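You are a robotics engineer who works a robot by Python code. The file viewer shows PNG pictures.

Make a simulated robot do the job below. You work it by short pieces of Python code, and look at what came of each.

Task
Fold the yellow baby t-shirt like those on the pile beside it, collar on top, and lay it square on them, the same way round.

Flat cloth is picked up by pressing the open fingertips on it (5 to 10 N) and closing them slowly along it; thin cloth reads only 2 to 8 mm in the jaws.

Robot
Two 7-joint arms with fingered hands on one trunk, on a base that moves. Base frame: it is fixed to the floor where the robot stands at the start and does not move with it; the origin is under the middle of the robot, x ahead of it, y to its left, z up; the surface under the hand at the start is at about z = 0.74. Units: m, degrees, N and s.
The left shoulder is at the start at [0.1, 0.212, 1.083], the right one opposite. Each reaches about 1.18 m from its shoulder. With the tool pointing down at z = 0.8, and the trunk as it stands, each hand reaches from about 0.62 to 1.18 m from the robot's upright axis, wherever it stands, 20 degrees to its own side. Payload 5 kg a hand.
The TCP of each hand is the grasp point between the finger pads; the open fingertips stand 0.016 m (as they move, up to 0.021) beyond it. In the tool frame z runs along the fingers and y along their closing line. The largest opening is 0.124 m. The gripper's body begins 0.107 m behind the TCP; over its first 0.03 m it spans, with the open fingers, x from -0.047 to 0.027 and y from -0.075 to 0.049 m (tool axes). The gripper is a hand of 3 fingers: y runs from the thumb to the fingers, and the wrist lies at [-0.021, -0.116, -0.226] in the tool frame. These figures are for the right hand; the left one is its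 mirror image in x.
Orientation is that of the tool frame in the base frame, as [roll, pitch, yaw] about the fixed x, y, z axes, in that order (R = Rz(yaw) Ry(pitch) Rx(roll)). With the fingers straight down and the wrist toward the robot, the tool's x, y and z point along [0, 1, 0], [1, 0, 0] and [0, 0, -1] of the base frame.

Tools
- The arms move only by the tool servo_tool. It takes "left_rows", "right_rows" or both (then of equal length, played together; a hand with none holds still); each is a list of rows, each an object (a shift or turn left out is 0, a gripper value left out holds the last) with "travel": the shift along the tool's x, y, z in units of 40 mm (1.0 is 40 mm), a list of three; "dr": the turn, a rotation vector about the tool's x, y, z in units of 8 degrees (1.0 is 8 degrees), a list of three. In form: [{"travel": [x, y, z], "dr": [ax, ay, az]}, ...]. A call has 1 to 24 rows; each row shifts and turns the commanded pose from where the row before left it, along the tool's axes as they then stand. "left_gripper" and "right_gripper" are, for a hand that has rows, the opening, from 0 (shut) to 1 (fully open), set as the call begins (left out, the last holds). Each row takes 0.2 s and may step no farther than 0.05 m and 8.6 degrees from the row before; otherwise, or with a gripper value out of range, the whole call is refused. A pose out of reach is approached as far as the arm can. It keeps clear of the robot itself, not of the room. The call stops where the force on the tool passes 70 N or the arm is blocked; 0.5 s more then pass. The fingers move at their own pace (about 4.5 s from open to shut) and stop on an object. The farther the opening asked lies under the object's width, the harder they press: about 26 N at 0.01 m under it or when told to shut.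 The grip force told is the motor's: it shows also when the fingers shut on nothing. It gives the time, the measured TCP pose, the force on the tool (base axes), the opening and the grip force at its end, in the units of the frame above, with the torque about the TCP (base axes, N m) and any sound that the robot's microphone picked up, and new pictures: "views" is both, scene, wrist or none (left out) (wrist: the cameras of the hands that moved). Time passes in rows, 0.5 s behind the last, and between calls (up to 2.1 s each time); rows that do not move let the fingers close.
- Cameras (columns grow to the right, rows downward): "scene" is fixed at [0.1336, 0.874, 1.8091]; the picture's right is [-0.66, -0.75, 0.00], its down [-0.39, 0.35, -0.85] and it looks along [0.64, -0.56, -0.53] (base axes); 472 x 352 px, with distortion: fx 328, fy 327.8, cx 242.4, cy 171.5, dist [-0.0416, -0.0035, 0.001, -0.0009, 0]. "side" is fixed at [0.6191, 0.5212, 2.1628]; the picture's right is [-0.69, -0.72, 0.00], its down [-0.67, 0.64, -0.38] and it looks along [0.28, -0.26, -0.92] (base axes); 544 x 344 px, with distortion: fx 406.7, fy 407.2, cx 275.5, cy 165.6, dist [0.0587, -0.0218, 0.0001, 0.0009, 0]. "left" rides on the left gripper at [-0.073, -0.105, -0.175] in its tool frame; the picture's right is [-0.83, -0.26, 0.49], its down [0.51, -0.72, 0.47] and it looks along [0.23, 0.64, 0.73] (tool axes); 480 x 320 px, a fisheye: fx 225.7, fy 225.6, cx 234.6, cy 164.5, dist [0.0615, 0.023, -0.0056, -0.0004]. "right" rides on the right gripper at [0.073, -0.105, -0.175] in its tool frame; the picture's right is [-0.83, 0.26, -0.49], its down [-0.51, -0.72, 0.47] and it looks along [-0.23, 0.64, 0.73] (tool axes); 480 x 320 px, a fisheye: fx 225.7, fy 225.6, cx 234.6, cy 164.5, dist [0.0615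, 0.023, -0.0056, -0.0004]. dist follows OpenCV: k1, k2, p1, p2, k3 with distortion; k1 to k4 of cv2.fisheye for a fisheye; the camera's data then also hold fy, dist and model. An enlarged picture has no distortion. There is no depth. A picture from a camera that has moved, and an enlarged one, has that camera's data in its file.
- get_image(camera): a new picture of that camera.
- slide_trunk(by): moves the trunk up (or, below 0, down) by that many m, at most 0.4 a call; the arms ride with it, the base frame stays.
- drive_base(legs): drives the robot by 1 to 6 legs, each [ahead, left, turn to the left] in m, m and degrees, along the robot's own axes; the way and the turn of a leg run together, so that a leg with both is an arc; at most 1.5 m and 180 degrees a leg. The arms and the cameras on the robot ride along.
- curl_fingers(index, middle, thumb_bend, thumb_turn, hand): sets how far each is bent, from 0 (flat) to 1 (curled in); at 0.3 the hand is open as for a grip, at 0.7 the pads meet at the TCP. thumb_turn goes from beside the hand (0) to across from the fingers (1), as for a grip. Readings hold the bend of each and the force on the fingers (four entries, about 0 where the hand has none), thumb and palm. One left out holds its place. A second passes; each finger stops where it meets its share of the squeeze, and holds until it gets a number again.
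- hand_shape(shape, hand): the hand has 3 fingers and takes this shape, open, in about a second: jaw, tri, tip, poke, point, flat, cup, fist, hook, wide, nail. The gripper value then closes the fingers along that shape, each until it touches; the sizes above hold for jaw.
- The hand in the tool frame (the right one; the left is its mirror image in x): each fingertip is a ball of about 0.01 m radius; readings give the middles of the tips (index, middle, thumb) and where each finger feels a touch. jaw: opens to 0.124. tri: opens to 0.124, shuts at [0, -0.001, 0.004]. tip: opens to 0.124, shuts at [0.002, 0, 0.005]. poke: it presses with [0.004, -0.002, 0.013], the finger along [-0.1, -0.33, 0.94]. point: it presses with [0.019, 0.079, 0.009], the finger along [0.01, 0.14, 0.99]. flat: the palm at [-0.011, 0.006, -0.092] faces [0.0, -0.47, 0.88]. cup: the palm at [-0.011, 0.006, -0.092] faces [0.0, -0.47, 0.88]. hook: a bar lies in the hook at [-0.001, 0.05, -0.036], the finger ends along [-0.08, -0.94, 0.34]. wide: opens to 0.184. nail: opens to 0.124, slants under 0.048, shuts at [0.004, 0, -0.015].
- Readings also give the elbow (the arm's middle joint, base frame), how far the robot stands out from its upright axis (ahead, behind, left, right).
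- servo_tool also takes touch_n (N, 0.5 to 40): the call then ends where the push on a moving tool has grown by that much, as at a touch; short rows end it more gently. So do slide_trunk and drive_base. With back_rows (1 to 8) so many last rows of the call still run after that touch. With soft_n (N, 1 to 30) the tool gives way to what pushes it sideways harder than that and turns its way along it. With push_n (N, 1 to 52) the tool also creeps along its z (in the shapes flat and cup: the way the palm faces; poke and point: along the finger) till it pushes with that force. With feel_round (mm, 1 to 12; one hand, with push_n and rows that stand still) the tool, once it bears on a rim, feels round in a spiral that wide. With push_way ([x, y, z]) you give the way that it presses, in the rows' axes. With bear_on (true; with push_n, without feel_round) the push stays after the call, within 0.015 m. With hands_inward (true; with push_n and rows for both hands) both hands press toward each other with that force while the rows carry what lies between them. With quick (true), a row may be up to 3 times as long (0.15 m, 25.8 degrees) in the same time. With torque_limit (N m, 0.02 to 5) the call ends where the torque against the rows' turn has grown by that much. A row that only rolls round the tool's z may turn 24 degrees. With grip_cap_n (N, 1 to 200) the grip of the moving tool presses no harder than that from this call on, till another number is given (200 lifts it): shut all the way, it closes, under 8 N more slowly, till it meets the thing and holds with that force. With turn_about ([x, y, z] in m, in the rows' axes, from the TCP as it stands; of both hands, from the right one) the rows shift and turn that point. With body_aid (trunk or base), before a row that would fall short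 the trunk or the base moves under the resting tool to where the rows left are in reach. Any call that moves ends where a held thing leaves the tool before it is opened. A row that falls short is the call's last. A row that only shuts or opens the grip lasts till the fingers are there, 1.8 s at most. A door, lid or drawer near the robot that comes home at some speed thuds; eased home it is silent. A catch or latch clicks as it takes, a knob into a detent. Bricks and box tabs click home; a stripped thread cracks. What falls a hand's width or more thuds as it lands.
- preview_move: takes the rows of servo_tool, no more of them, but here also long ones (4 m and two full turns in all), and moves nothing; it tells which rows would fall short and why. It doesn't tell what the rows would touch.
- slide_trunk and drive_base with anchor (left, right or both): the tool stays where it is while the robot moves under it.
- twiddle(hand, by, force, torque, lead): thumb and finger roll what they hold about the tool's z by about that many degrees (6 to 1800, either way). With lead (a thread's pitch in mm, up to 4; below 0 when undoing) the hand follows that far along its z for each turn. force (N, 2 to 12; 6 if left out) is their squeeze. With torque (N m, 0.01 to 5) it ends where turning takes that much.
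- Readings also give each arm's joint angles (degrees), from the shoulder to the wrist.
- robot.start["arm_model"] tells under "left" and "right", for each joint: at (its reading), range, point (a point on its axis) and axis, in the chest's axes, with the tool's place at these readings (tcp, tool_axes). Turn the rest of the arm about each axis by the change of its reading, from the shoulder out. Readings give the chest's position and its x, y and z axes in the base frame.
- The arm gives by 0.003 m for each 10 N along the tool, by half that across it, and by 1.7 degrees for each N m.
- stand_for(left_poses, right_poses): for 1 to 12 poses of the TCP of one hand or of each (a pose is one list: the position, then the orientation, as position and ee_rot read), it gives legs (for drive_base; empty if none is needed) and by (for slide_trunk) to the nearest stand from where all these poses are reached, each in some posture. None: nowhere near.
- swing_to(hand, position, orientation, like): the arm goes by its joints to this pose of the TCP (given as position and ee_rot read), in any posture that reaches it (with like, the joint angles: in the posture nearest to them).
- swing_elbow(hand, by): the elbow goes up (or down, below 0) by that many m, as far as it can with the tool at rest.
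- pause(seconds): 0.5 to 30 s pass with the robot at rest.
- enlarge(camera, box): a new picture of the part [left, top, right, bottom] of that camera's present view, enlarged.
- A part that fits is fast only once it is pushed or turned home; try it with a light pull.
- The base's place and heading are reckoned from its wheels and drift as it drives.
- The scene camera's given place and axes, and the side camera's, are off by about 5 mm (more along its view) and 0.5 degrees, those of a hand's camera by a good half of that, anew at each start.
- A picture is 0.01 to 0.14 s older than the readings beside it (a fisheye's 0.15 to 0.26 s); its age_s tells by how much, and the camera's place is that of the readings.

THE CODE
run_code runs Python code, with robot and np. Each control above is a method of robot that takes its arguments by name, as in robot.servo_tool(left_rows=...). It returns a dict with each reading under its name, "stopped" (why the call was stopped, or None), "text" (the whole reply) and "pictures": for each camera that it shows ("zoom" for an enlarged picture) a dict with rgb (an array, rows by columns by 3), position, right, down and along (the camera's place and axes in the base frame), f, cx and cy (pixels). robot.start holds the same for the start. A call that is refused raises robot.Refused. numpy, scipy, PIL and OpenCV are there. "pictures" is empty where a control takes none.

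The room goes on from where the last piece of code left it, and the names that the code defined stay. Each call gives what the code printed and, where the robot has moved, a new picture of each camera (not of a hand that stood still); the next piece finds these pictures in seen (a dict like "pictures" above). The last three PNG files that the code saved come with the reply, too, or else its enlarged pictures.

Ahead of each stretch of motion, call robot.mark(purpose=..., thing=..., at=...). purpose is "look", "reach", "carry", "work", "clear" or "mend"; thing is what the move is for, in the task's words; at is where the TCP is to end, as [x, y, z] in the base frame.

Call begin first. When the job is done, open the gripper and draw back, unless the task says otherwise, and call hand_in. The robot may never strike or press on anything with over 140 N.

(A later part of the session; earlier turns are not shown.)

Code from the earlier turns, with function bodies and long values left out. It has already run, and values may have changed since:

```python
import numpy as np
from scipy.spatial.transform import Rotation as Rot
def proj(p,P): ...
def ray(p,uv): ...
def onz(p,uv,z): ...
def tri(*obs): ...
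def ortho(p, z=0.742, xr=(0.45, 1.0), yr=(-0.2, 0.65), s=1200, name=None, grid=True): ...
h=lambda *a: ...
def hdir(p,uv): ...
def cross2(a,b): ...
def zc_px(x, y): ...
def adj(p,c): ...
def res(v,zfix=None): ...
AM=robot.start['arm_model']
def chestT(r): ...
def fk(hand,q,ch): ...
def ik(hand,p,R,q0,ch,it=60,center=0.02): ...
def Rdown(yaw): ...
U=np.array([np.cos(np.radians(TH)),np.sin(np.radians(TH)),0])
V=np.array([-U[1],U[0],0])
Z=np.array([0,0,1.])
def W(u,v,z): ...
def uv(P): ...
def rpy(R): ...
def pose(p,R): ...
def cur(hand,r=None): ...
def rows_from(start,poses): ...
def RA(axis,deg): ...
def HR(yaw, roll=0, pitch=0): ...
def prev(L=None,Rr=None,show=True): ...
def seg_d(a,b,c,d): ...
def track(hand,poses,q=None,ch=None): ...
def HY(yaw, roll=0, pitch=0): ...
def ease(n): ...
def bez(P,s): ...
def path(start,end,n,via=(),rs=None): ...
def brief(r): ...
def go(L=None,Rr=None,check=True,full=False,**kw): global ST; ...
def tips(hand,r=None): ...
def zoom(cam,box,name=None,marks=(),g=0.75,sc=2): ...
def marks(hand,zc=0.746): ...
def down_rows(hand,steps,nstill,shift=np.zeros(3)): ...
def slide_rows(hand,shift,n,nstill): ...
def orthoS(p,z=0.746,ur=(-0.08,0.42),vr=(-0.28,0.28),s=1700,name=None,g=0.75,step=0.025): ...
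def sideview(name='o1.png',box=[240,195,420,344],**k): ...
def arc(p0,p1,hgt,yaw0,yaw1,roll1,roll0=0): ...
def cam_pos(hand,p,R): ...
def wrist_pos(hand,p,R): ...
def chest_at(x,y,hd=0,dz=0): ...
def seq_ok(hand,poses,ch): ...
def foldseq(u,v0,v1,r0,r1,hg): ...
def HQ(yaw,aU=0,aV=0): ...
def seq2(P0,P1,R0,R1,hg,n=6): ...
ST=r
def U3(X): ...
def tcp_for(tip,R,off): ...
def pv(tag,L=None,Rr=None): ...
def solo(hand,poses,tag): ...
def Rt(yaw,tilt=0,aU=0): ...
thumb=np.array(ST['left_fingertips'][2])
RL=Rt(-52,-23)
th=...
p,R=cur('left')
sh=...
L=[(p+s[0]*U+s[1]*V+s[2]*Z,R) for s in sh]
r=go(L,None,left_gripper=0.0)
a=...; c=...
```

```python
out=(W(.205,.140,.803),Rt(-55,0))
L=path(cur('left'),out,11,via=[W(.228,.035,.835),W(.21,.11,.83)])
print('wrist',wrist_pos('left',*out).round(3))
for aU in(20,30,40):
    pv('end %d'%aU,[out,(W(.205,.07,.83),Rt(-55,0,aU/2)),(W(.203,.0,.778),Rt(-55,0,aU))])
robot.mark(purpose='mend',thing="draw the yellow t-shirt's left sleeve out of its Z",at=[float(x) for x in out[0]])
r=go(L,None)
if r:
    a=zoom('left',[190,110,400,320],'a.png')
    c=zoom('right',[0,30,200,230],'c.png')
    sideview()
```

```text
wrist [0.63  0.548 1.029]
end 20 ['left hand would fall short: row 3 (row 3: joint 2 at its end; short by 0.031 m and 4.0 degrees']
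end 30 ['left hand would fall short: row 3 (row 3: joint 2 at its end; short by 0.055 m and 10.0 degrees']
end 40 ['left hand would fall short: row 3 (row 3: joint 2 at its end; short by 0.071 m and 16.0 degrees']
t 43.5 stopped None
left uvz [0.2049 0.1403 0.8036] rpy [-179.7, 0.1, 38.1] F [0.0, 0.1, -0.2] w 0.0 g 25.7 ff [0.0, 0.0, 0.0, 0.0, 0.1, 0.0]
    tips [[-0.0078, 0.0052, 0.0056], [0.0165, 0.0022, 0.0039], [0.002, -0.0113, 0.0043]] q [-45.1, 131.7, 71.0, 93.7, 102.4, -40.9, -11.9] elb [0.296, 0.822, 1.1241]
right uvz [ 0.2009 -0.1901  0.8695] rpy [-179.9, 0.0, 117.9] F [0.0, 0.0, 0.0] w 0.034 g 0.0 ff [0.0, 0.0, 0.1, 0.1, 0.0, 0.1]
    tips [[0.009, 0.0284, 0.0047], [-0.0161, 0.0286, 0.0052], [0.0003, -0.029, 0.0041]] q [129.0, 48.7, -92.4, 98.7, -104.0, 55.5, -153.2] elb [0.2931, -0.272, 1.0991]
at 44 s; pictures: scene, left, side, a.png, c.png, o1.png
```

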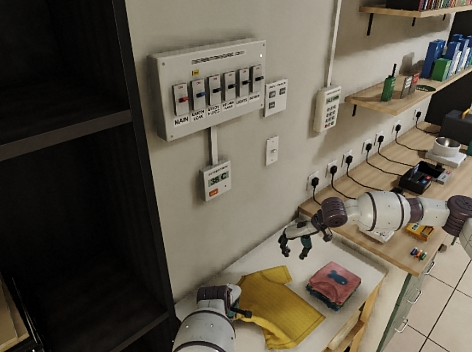

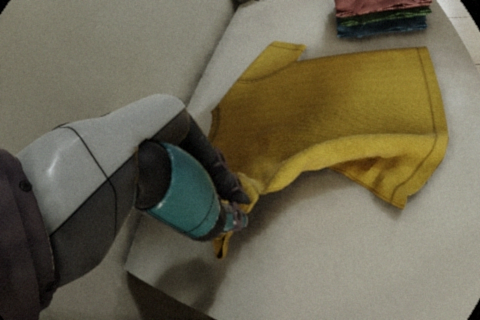

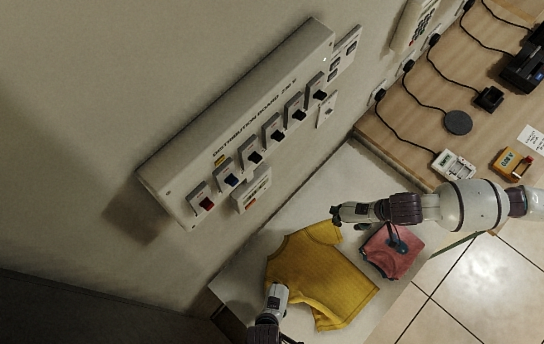

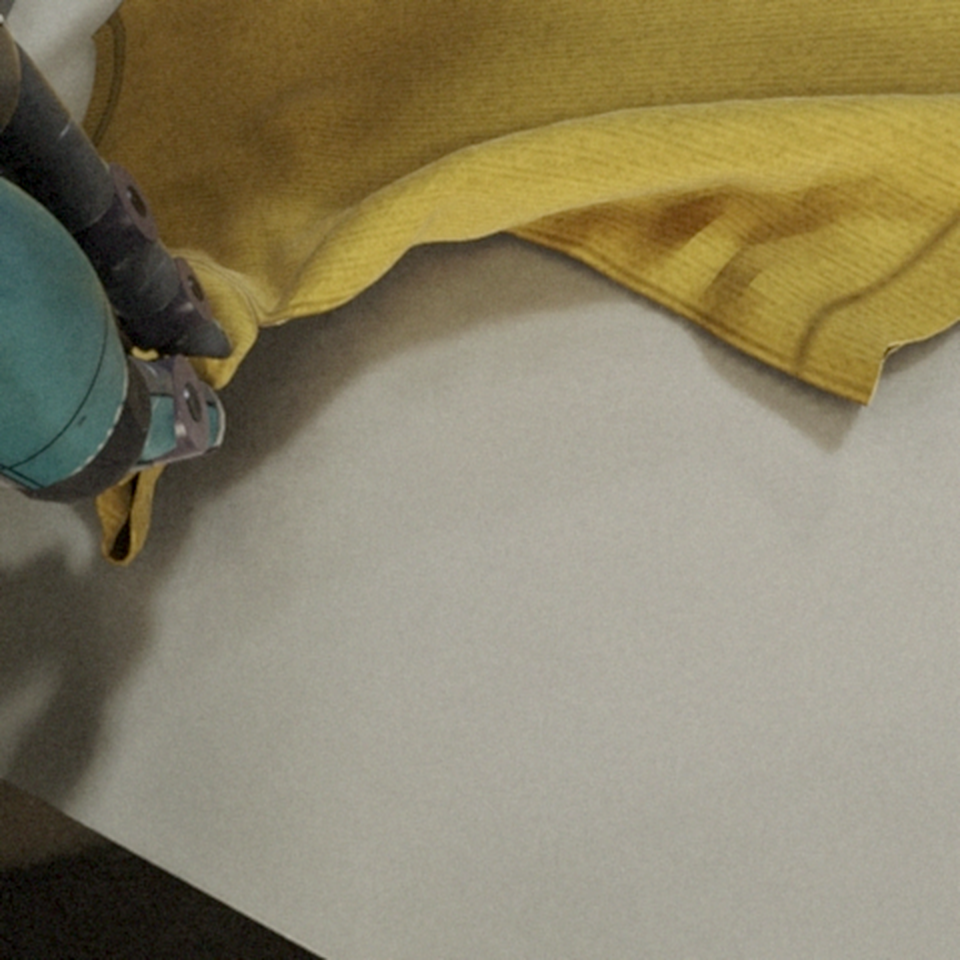

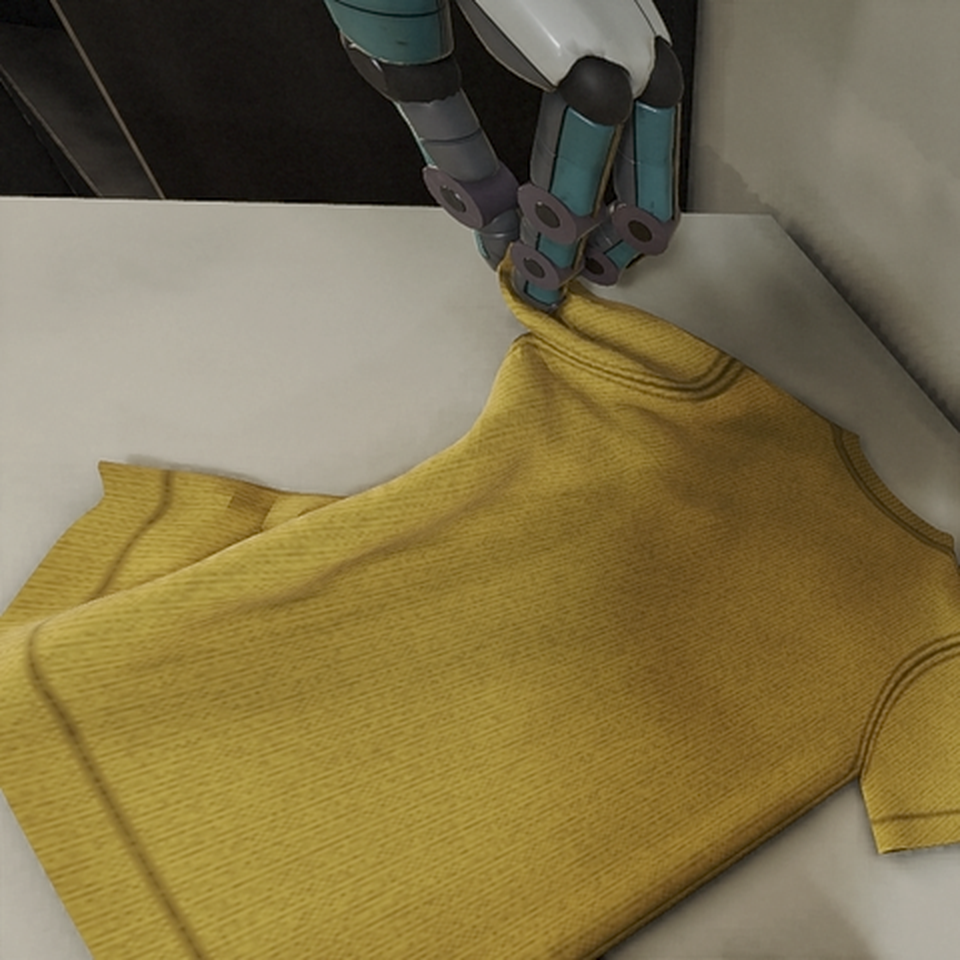

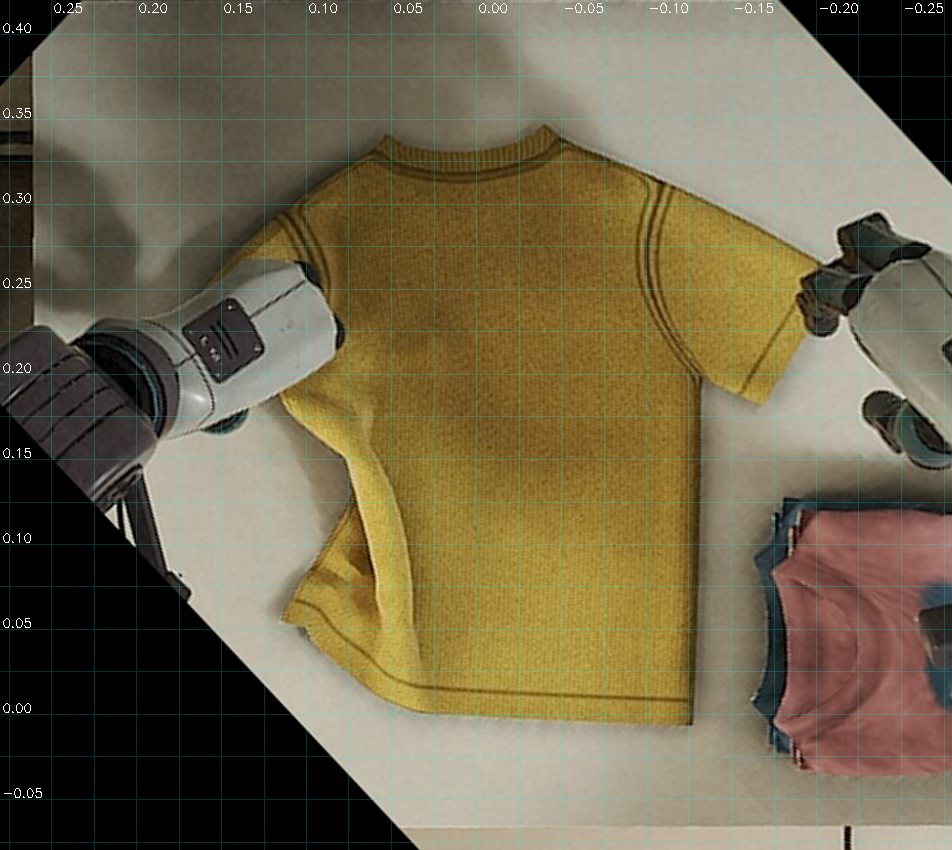

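```python
class Arm:
    def __init__(s,hand):
        m=AM[hand];s.hand=hand;s.at=np.array(m['at']);s.rg=np.array(m['range']);s.A=np.array(m['axis']);s.A/=np.linalg.norm(s.A,axis=1)[:,None]
        s.P=np.array(m['point']);s.S=s.P[1];s.Wr=s.P[5];s.T=np.array(m['tool_axes']).T;s.off=s.T.T@(s.Wr-np.array(m['tcp']))
        s.q4=np.linspace(2,144,143);s.R4=Rot.from_rotvec(np.radians(s.q4-s.at[3])[:,None]*s.A[3]);s.d=np.linalg.norm(s.R4.apply(s.Wr-s.P[3])+s.P[3]-s.S,axis=1)
    @staticmethod
    def dec(M,a1,a2,a3):
        # M (n,3,3) = R(a1,t1)R(a2,t2)R(a3,t3); both solutions
        v=M@a3;c=v@a1;A_=a1@a3-(a1@a2)*(a2@a3);B_=a1@np.cross(a2,a3);C_=c-(a1@a2)*(a2@a3)
        ph=np.arctan2(B_,A_);dl=np.arccos(np.clip(C_/np.hypot(A_,B_),-1,1));out=[]
        def ang(a,x,y):
            x=x-np.outer(x@a,a);y=y-np.outer(y@a,a);return np.arctan2(np.cross(x,y)@a,(x*y).sum(1))
        for t2 in(ph+dl,ph-dl):
            R2=Rot.from_rotvec(t2[:,None]*a2);t1=ang(a1,R2.apply(a3),v);t3=ang(a3,np.einsum('nji,j->ni',M,a1),R2.inv().apply(a1))
            out.append(np.degrees(np.stack([t1,t2,t3],1)))
        return out
    def sols(s,p,R,ch,n=72):
        cp,cR=ch;w=cR.T@(p+R@s.off-cp)-s.S;Rc=cR.T@R;d=np.linalg.norm(w)
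        k=np.argmax(s.d)
        if d>s.d[k] or d<s.d[-1]:return np.zeros((0,7)),np.zeros((0,3))
        q4=np.interp(-d,-s.d[k:],s.q4[k:]);R4=Rot.from_rotvec(np.radians(q4-s.at[3])*s.A[3]);w0=R4.apply(s.Wr-s.P[3])+s.P[3]-s.S
        ax=np.cross(w0,w);R0=Rot.from_rotvec(ax/np.linalg.norm(ax)*np.arctan2(np.linalg.norm(ax),w0@w))
        Rs=Rot.from_rotvec(np.linspace(0,2*np.pi,n,endpoint=False)[:,None]*w/d)*R0
        el=(Rs.apply(s.P[3]-s.S)+s.S)@cR.T+cp
        Mw=(Rs*R4).inv().as_matrix()@Rc@s.T.T
        Q=[];E=[]
        for a in s.dec(Rs.as_matrix(),*s.A[:3]):
            for b in s.dec(Mw,*s.A[4:]):
                q=np.c_[a+s.at[:3],np.full(n,q4),b+s.at[4:]];mid=s.rg.mean(1);q=(q-mid+180)%360-180+mid;Q.append(q);E.append(el)
        return np.vstack(Q),np.vstack(E)
    def best(s,p,R,ch,br,zmin=0.93):
        Q,E=s.sols(p,R,ch)
        if not len(Q):return -99,None,None
        m=np.minimum(Q-s.rg[:,0],s.rg[:,1]-Q).min(1)
        ok=((Q[:,1]>90)==br[0])&((Q[:,5]>0)==br[1])&((E[:,2]>zmin)|(E[:,0]<0.25))
        m=np.where(ok,m,-99);i=np.argmax(m);return m[i],Q[i],E[i]
ARM={hd:Arm(hd) for hd in('left','right')}
for hd in ARM:
    Q,E=ARM[hd].sols(*cur(hd),chestT(ST),n=360);i=np.argmin(np.abs(Q-np.array(ST[hd+'_joint angles'])).sum(1));print(Q[i].round(1),ST[hd+'_joint angles'],E[i].round(3))
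need={'left':{'sl':(W(.203,.0,.778),Rt(-55,0,30)),'sl0':(W(.205,.14,.80),Rt(-55)),'hemR0':(W(.01,-.125,.76),Rt(-90)),'hemR1':(W(.01,-.01,.78),Rt(-90,0,-35)),
 'half0':(W(.32,.06,.76),HQ(0,-20)),'half1':(W(0.02,.06,.785),HQ(0,-20,-35)),'c0':(W(0,0,.77),HQ(0)),'c1':(W(.04,-.17,.82),HQ(-90))},
 'right':{'hemL0':(W(.055,.11,.76),Rt(62)),'hemL1':(W(.005,.14,.77),Rt(75)),'hemL2':(W(.005,.02,.78),Rt(70,0,35)),'sl0':(W(.22,-.19,.76),Rt(45)),'sl1':(W(.22,.04,.79),Rt(45,0,-50)),
 'half0':(W(.32,-.05,.76),HQ(0,20)),'half1':(W(0.02,-.05,.785),HQ(0,20,-35)),'c0':(W(.17,0,.77),HQ(45)),'c1':(W(.04,-.33,.82),HQ(-45))}}
BR={'left':(True,False),'right':(False,True)}
tab=[]
for bx in np.arange(-.25,.06,.05):
  for by in np.arange(-.05,.41,.05):
    for hdg in(-30,-20,-10,0,10):
        ch=chest_at(bx,by,hdg);ms={hd+':'+n:ARM[hd].best(*ps,ch,BR[hd])[0] for hd in need for n,ps in need[hd].items()}
        v=sorted(ms.items(),key=lambda kv:kv[1]);tab.append((sum(min(x,8) for x in ms.values()),round(bx,2),round(by,2),hdg,[(k,round(x)) for k,x in v[:4]]))
tab.sort(key=lambda t:-t[0])
for t in tab[:12]:print(t)
```

```text
[-45.2 131.7  71.2  93.6 102.4 -41.1 -11.9] [-45.1, 131.7, 71.0, 93.7, 102.4, -40.9, -11.9] [0.296 0.821 1.124]
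[ 129.    48.7  -92.5   98.6 -104.    55.5 -153.2] [129.0, 48.7, -92.4, 98.7, -104.0, 55.5, -153.2] [ 0.293 -0.272  1.099]
(np.float64(131.35858805171057), np.float64(-0.1), np.float64(0.0), 10, [('right:sl1', 6), ('left:sl', 6), ('left:half1', 8), ('left:hemR1', 10)])
(np.float64(125.99943264604264), np.float64(-0.05), np.float64(0.0), 10, [('left:half1', 3), ('left:c0', 3), ('right:c1', 9), ('left:sl', 10)])
(np.float64(124.81989450865545), np.float64(-0.05), np.float64(-0.05), 10, [('right:sl1', 1), ('left:c0', 5), ('left:half1', 6), ('left:hemR1', 11)])
(np.float64(124.63226056632084), np.float64(-0.1), np.float64(0.05), 10, [('left:sl', 2), ('left:half1', 5), ('left:c1', 5), ('left:half0', 9)])
(np.float64(121.81926606815307), np.float64(-0.1), np.float64(-0.05), 10, [('right:sl1', -6), ('left:sl', 9), ('left:hemR1', 10), ('left:half1', 11)])
(np.float64(120.32305786302192), np.float64(-0.15), np.float64(0.1), 0, [('right:sl1', 0), ('right:sl0', 4), ('left:half1', 5), ('left:sl', 8)])
(np.float64(116.99001594708876), np.float64(-0.1), np.float64(0.05), 0, [('right:sl1', -1), ('left:half1', 2), ('left:c0', 4), ('left:sl', 15)])
(np.float64(115.06825243997378), np.float64(-0.2), np.float64(0.15), 0, [('left:sl', -1), ('left:c1', 3), ('right:sl1', 3), ('left:half0', 7)])
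(np.float64(114.71509191535917), np.float64(-0.15), np.float64(0.05), 0, [('right:sl1', -11), ('right:hemL1', 7), ('left:half1', 7), ('right:sl0', 8)])
(np.float64(114.2116013892122), np.float64(-0.15), np.float64(0.0), 10, [('right:sl1', -2), ('left:sl', 1), ('left:half0', 5), ('left:c1', 6)])
(np.float64(113.58694782845089), np.float64(-0.15), np.float64(0.15), 0, [('right:sl0', 1), ('right:sl1', 3), ('left:sl', 3), ('left:half1', 4)])
(np.float64(113.48277118549882), np.float64(-0.2), np.float64(0.2), -10, [('right:sl1', -5), ('right:half1', 1), ('left:half1', 5), ('right:c0', 9)])
at 44 s; pictures: none, as the robot has not moved
```

```python
for z in(.75,.765):print('tip',U3(onz(a,h(120,562),z)))
X,e=tri((a,h(866,404)),(c,h(101,462)));print('hem corner',U3(X),e)
ch=chestT(ST)
def mg(hand,P,R_,ch=None,br=None):
    m,q,E=ARM[hand].best(P,R_,ch or chestT(ST),br or BR[hand]);return (round(float(m)),None if q is None else q.round(0).tolist(),None if E is None else E.round(2).tolist())
for yaw in(-45,-60,-80):
    for aU in(0,20,35,50):print('L',yaw,aU,mg('left',W(.005,.03,.78),Rt(yaw,0,aU)))
for yaw in(30,45,60):
    print('R',yaw,mg('right',W(.25,.21,.76),Rt(yaw)),mg('right',W(.25,.07,.88),Rt(yaw,0,25)),mg('right',W(.25,-.05,.78),Rt(yaw,0,45)))
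```

```text
tip [0.2421 0.1867 0.75  ]
tip [0.2318 0.1865 0.765 ]
hem corner [0.0554 0.1093 0.7527] [0.0018, 0.0018]
L -45 0 (17, [-49.0, 130.0, 73.0, 127.0, 58.0, -49.0, 48.0], [0.29, 0.83, 1.1])
L -45 20 (7, [-57.0, 140.0, 86.0, 124.0, 59.0, -78.0, 41.0], [0.34, 0.77, 1.06])
L -45 35 (-1, [-63.0, 148.0, 91.0, 120.0, 56.0, -97.0, 36.0], [0.37, 0.71, 1.02])
L -45 50 (-9, [-65.0, 156.0, 91.0, 115.0, 53.0, -112.0, 31.0], [0.4, 0.65, 1.0])
L -60 0 (16, [-50.0, 129.0, 75.0, 123.0, 71.0, -43.0, 23.0], [0.28, 0.83, 1.1])
L -60 20 (8, [-58.0, 139.0, 87.0, 121.0, 68.0, -72.0, 22.0], [0.34, 0.78, 1.06])
L -60 35 (0, [-62.0, 147.0, 92.0, 117.0, 65.0, -92.0, 21.0], [0.37, 0.72, 1.02])
L -60 50 (-8, [-64.0, 155.0, 92.0, 112.0, 62.0, -107.0, 18.0], [0.39, 0.66, 1.0])
L -80 0 (16, [-45.0, 131.0, 69.0, 117.0, 97.0, -38.0, -14.0], [0.29, 0.82, 1.12])
L -80 20 (8, [-58.0, 139.0, 89.0, 115.0, 83.0, -70.0, -3.0], [0.34, 0.77, 1.05])
L -80 35 (0, [-58.0, 147.0, 89.0, 112.0, 80.0, -85.0, 0.0], [0.37, 0.72, 1.05])
L -80 50 (-8, [-60.0, 155.0, 89.0, 107.0, 76.0, -101.0, 2.0], [0.4, 0.66, 1.03])
R 30 (29, [118.0, 6.0, -90.0, 72.0, -120.0, 56.0, -140.0], [0.43, 0.05, 1.02]) (29, [136.0, 28.0, -109.0, 87.0, -88.0, 24.0, -143.0], [0.38, -0.13, 1.15]) (37, [123.0, 40.0, -110.0, 83.0, 3.0, 15.0, 122.0], [0.34, -0.22, 1.05])
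R 45 (13, [131.0, 4.0, -112.0, 69.0, -91.0, 37.0, -159.0], [0.43, 0.06, 1.11]) (23, [144.0, 24.0, -124.0, 83.0, -24.0, 15.0, 149.0], [0.39, -0.1, 1.2]) (51, [113.0, 39.0, -96.0, 77.0, -10.0, 27.0, 117.0], [0.33, -0.21, 0.99])
R 60 (14, [141.0, -3.0, -133.0, 63.0, -36.0, 26.0, 155.0], [0.42, 0.11, 1.18]) (34, [133.0, 27.0, -107.0, 78.0, -33.0, 28.0, 138.0], [0.39, -0.12, 1.13]) (60, [105.0, 37.0, -82.0, 70.0, -21.0, 41.0, 109.0], [0.33, -0.19, 0.94])
at 44 s; pictures: none, as the robot has not moved
```

```python
lay=(W(.184,.168,.768),Rt(-42))
for yr,ar in[(30,40),(40,40),(20,50),(10,55),(0,60)]:
  for yl,al in[(-70,30)]:
    L=[lay,(W(.12,.15,.82),Rt(-55)),(W(.055,.105,.80),Rt(-80)),(W(.055,.105,.76),Rt(-80)),(W(.01,.132,.765),Rt(yl)),(W(.008,.11,.79),Rt(yl,0,al*.3)),(W(.005,.07,.80),Rt(yl,0,al*.6)),(W(.005,.04,.785),Rt(yl,0,al*.9)),(W(.005,.03,.775),Rt(yl,0,al))]
    Rr=[cur('right'),(W(.24,0,.86),Rt(yr)),(W(.243,.2,.80),Rt(yr)),(W(.243,.2,.76),Rt(yr)),(W(.25,.21,.765),Rt(yr)),(W(.25,.16,.85),Rt(yr,0,ar*.3)),(W(.25,.07,.87),Rt(yr,0,ar*.6)),(W(.25,-.01,.83),Rt(yr,0,ar*.9)),(W(.25,-.045,.78),Rt(yr,0,ar))]
    pv('%d %d %d %d'%(yr,ar,yl,al),L,Rr)
```

```text
30 40 -70 30 ['left hand would fall short: row 3 (row 3: the arm would meet the other arm; short by 0.009 m and 3.0 degrees', 'right hand would fall short: row 3, 9 (row 3: the arm would meet the other arm; short by 0.022 m and 0.0 degrees']
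40 40 -70 30 ['left hand would fall short: row 4 (row 4: the arm would meet the other arm; short by 0.035 m and 0.0 degrees', 'right hand would fall short: row 3, 4, 8, 9 (row 3: the arm would meet the other arm; short by 0.007 m and 0.0 degrees']
20 50 -70 30 ['left hand would fall short: row 3, 4 (row 3: the arm would meet the other arm; short by 0.017 m and 5.0 degrees', 'right hand would fall short: row 3 (row 3: the arm would meet the other arm; short by 0.052 m and 0.0 degrees']
10 55 -70 30 ['right hand would fall short: row 3 (row 3: the arm would meet the other arm; short by 0.064 m and 0.0 degrees']
0 60 -70 30 ['right hand would fall short: row 3, 4 (row 3: the arm would meet the other arm; short by 0.013 m and 0.0 degrees']
at 44 s; pictures: scene, side
```

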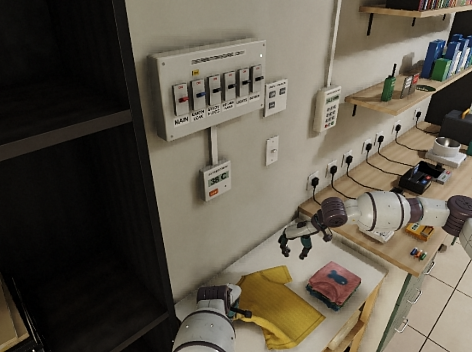

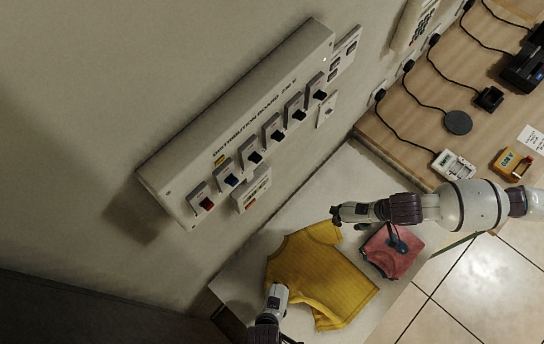

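```python
lay=(W(.186,.168,.767),Rt(-44))
robot.mark(purpose='mend',thing="lay the yellow t-shirt's left sleeve flat",at=[float(x) for x in lay[0]])
r=go(path(cur('left'),lay,6,via=[W(.19,.165,.795)]),None)
p,R=cur('left')
hov=(W(.054,.104,.792),Rt(-80))
L=[(p,R)]*3+path((p,R),hov,12,via=[p+Z*.06,W(.08,.115,.84)])
robot.mark(purpose='mend',thing="take the yellow t-shirt's left hem corner anew",at=[float(x) for x in hov[0]])
r=go(L,None,left_gripper=0.2)
if r:
    T=tips('left')
    a=zoom('left',[190,150,330,290],'a.png',marks=[(t,'cyan') for t in T]+[(np.r_[t[:2],0.746],'red') for t in T])
    c=zoom('right',[0,70,160,230],'c.png')
    sideview()
```

```text
t 45.3 stopped None
left uvz [0.1859 0.168  0.767 ] rpy [179.6, -0.3, 48.8] F [-0.1, -0.1, 0.0] w 0.0 g 26.2 ff [0.1, 0.1, 0.1, 0.0, 0.0, 0.0]
    tips [[-0.0078, 0.0052, 0.0056], [0.0165, 0.0022, 0.0039], [0.002, -0.0113, 0.0043]] q [-43.4, 128.2, 64.6, 99.9, 87.7, -34.8, 8.7] elb [0.273, 0.8429, 1.127]
right uvz [ 0.2006 -0.1898  0.8694] rpy [-179.9, 0.0, 117.9] F [-0.1, -0.2, -0.1] w 0.034 g 0.0 ff [0.0, 0.0, 0.0, 0.1, 0.0, 0.0]
    tips [[0.009, 0.0284, 0.0047], [-0.0161, 0.0286, 0.0052], [0.0003, -0.029, 0.0041]] q [129.0, 48.7, -92.5, 98.7, -104.0, 55.5, -153.1] elb [0.2931, -0.272, 1.0991]
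t 49.3 stopped None
left uvz [0.0543 0.1038 0.7923] rpy [-179.9, 0.0, 13.2] F [0.0, 0.1, 0.0] w 0.0251 g 0.1 ff [0.1, 0.0, 0.0, 0.1, 0.0, 0.1]
    tips [[-0.0093, 0.0225, 0.0046], [0.0149, 0.0225, 0.0045], [0.0004, -0.0228, 0.0043]] q [-46.0, 125.8, 72.0, 110.9, 107.8, -43.8, -29.8] elb [0.2611, 0.855, 1.1132]
right uvz [ 0.2007 -0.1898  0.8694] rpy [-179.9, 0.0, 117.9] F [-0.1, 0.0, -0.3] w 0.034 g 0.1 ff [0.0, 0.0, 0.1, 0.0, 0.1, 0.0]
    tips [[0.009, 0.0284, 0.0047], [-0.0161, 0.0286, 0.0052], [0.0003, -0.029, 0.0041]] q [129.1, 48.7, -92.4, 98.7, -103.9, 55.6, -153.2] elb [0.2939, -0.272, 1.098]
at 49 s; pictures: scene, left, side, a.png, c.png, o1.png
```

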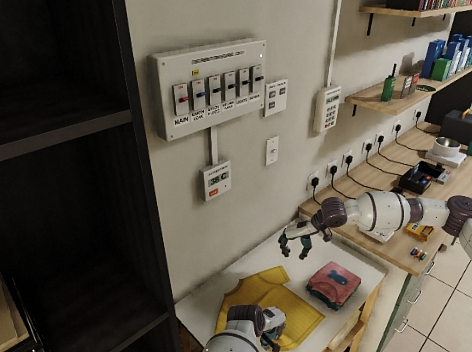

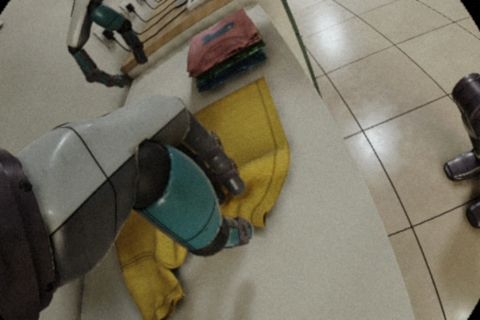

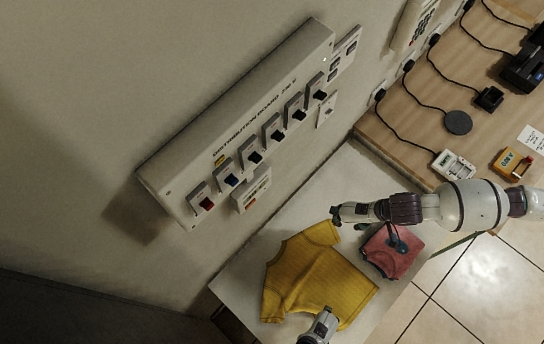

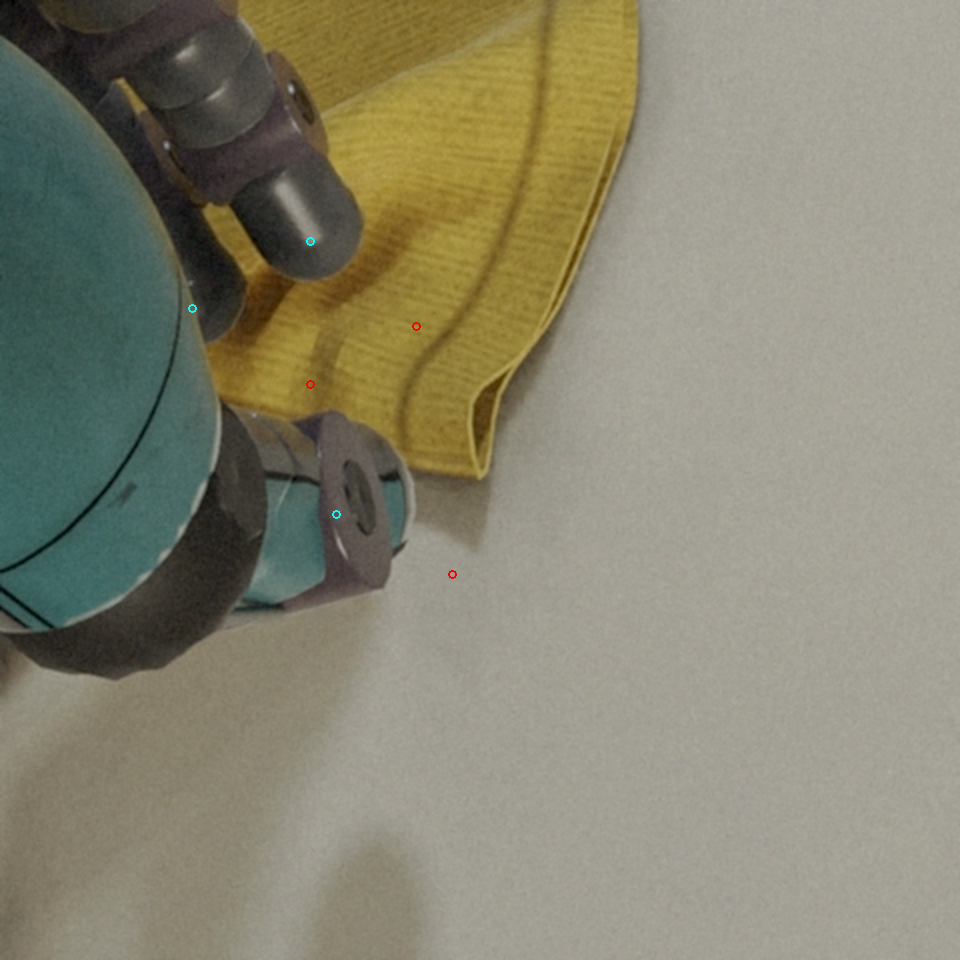

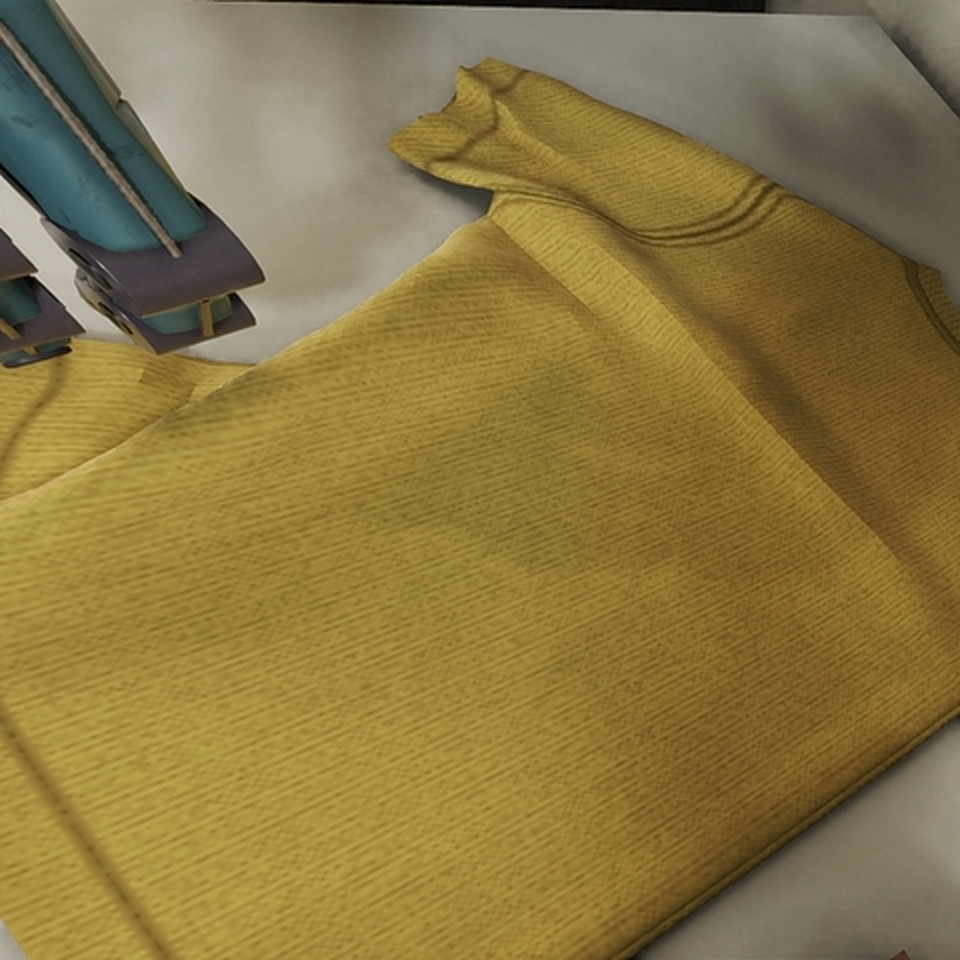

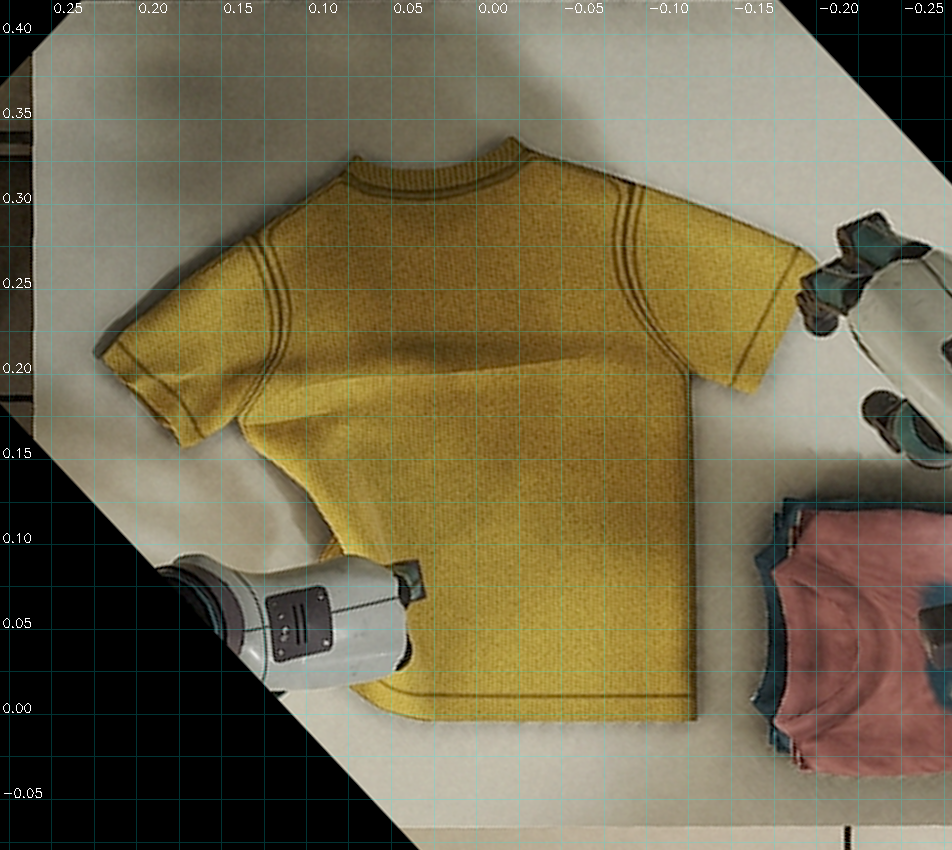

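```python
for z in(.746,.753,.76):print(z,U3(onz(a,h(481,477),z)),U3(onz(a,h(220,404),z)),U3(onz(a,h(545,335),z)))
print('shadow',U3(onz(a,h(478,548),.743)))
print([U3(t) for t in tips('left')])
X,e=tri((a,h(220,404)),(c,h(75,337)));print(U3(X),e)
```

```text
0.746 [0.0421 0.1117 0.746 ] [0.0935 0.0821 0.746 ] [0.0249 0.0901 0.746 ]
0.753 [0.0396 0.1143 0.753 ] [0.0894 0.0856 0.753 ] [0.023  0.0934 0.753 ]
0.76 [0.0371 0.1169 0.76  ] [0.0853 0.0891 0.76  ] [0.021  0.0967 0.76  ]
shadow [0.0462 0.1224 0.743 ]
[array([0.0491, 0.08  , 0.7877]), array([0.073 , 0.0843, 0.7878]), array([0.0507, 0.1263, 0.788 ])]
[0.0707 0.0923 0.7701] [0.0083, 0.0083]
at 49 s; pictures: none, as the robot has not moved
```

```python
p,R=cur('left');tgt=W(.043,.1105,0);sh=tgt-p;sh[2]=0
robot.mark(purpose='mend',thing="pinch the yellow t-shirt's left hem corner",at=[float(x) for x in W(.043,.1105,.759)])
r=go(down_rows('left',[.005,.007,.005],8,shift=sh),None,push_n=5.5)
a=zoom('left',[190,150,310,270],'a.png')
r=go(slide_rows('left',0*U,4,4),None,push_n=5.5,left_gripper=0.0)
b=zoom('left',[190,150,310,270],'b.png')
```

```text
t 51.9 stopped None
left uvz [0.0428 0.1098 0.759 ] rpy [179.8, -0.1, 13.3] F [0.1, -0.4, 5.0] w 0.0251 g 0.0 ff [0.0, 0.0, 0.0, 0.1, 0.1, 0.0]
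    tips [[-0.0093, 0.0225, 0.0046], [0.0149, 0.0225, 0.0045], [0.0004, -0.0228, 0.0043]] q [-47.8, 124.9, 70.0, 112.0, 105.8, -40.6, -30.2] elb [0.2558, 0.86, 1.1019]
right uvz [ 0.2004 -0.1898  0.8695] rpy [-179.9, 0.0, 117.9] F [-0.2, 0.2, 0.1] w 0.034 g 0.0 ff [0.0, 0.0, 0.0, 0.0, 0.0, 0.1]
    tips [[0.009, 0.0284, 0.0047], [-0.0161, 0.0286, 0.0052], [0.0003, -0.029, 0.0041]] q [129.1, 48.7, -92.4, 98.7, -103.9, 55.6, -153.2] elb [0.2939, -0.272, 1.098]
t 55.1 stopped None
left uvz [0.0426 0.11   0.7585] rpy [-180.0, 0.0, 13.3] F [-0.9, 0.6, 5.9] w 0.0 g 26.4 ff [0.0, 0.0, 0.0, 0.0, 0.0, 0.1]
    tips [[-0.0085, 0.0036, 0.005], [0.0148, 0.0018, 0.0032], [0.0024, -0.0043, 0.0024]] q [-47.7, 125.0, 69.9, 111.9, 105.8, -40.8, -30.2] elb [0.2558, 0.86, 1.1019]
right uvz [ 0.2002 -0.1897  0.8699] rpy [-179.9, 0.0, 117.9] F [0.0, -0.1, 0.0] w 0.034 g 0.1 ff [0.1, 0.0, 0.0, 0.0, 0.0, 0.0]
    tips [[0.009, 0.0284, 0.0047], [-0.0161, 0.0286, 0.0052], [0.0003, -0.029, 0.0041]] q [129.1, 48.7, -92.4, 98.7, -103.9, 55.6, -153.2] elb [0.2939, -0.272, 1.098]
at 55 s; pictures: scene, left, side, a.png, b.png
```

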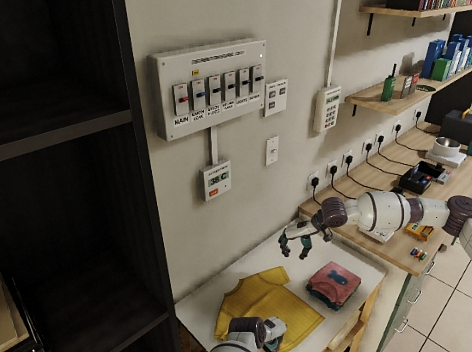

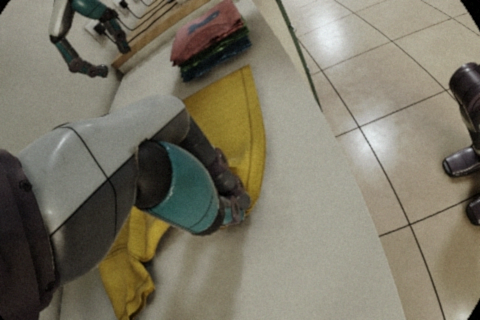

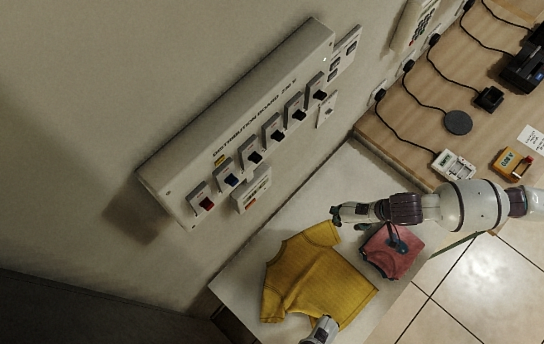

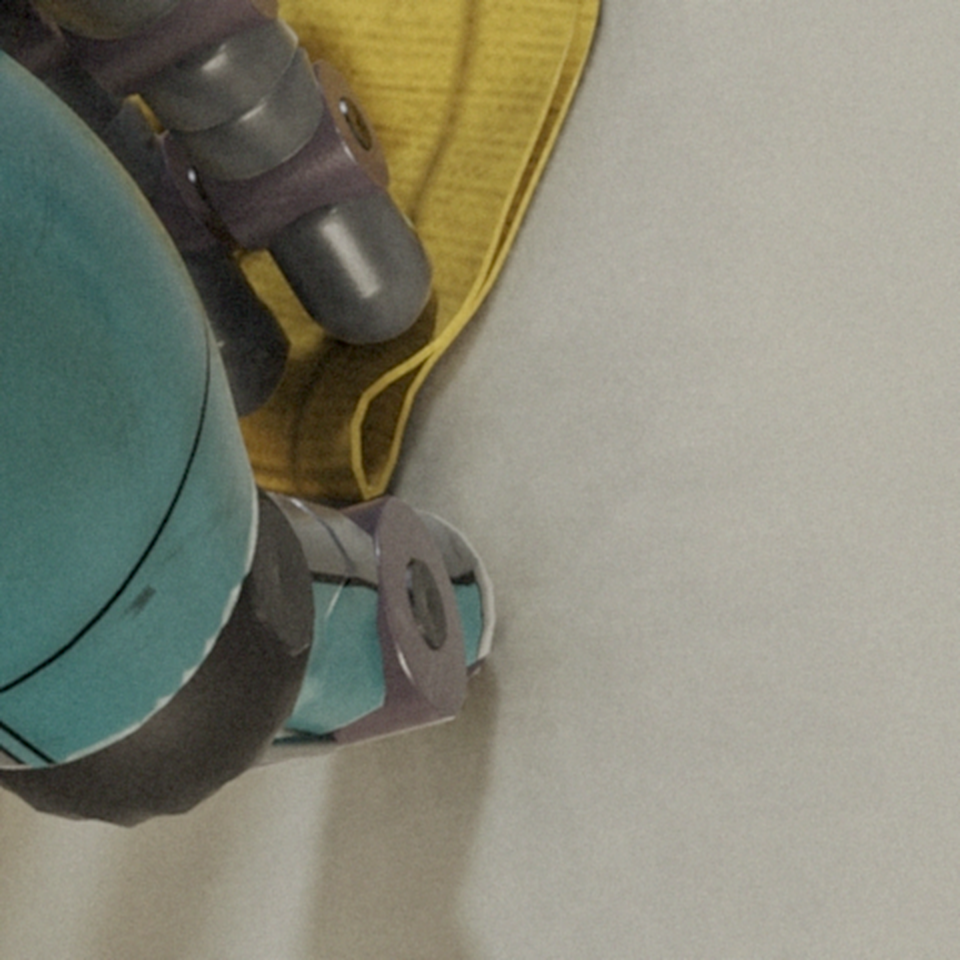

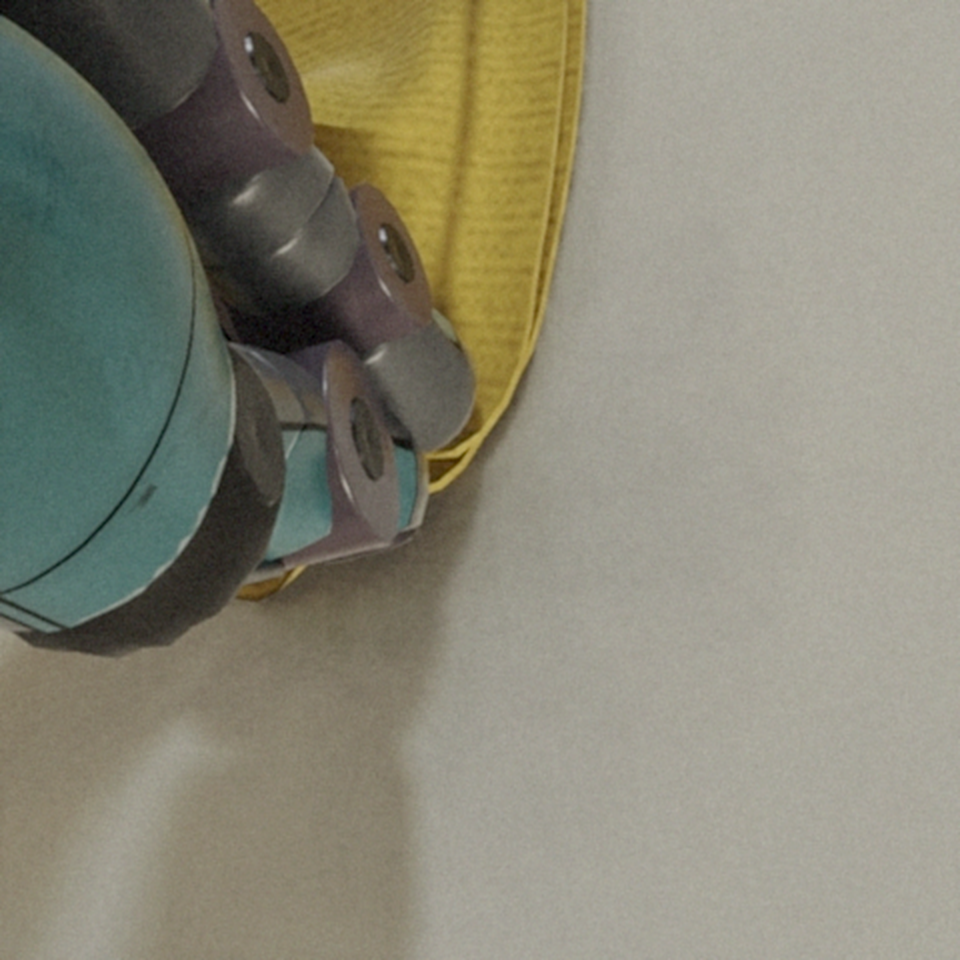

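```python
out=(W(.010,.124,.772),Rt(-55))
robot.mark(purpose='mend',thing="pull the yellow t-shirt's left hem corner out flat",at=[float(x) for x in out[0]])
r=go(path(cur('left'),out,8,via=[W(.038,.113,.776)]),None)
a=zoom('left',[170,120,350,300],'a.png')
c=zoom('right',[0,70,160,230],'c.png')
sideview()
```

```text
t 57.2 stopped None
left uvz [0.0105 0.1247 0.7698] rpy [179.9, 0.2, 38.0] F [-0.2, 0.1, 0.1] w 0.0 g 3.4 ff [0.0, 0.1, 0.0, 0.0, 0.1, 0.1]
    tips [[-0.0088, 0.0065, 0.0066], [0.0161, 0.0041, 0.0054], [0.0017, -0.0046, 0.0027]] q [-41.4, 119.8, 63.2, 124.5, 74.6, -37.4, 18.5] elb [0.2181, 0.8861, 1.1239]
right uvz [ 0.2007 -0.1898  0.8693] rpy [-179.9, 0.0, 117.9] F [0.0, -0.2, -0.1] w 0.034 g 0.1 ff [0.1, 0.0, 0.1, 0.1, 0.0, 0.0]
    tips [[0.009, 0.0284, 0.0047], [-0.0161, 0.0286, 0.0052], [0.0003, -0.029, 0.0041]] q [129.1, 48.7, -92.4, 98.7, -103.9, 55.6, -153.2] elb [0.2939, -0.272, 1.098]
at 58 s; pictures: scene, left, side, a.png, c.png, o1.png
```

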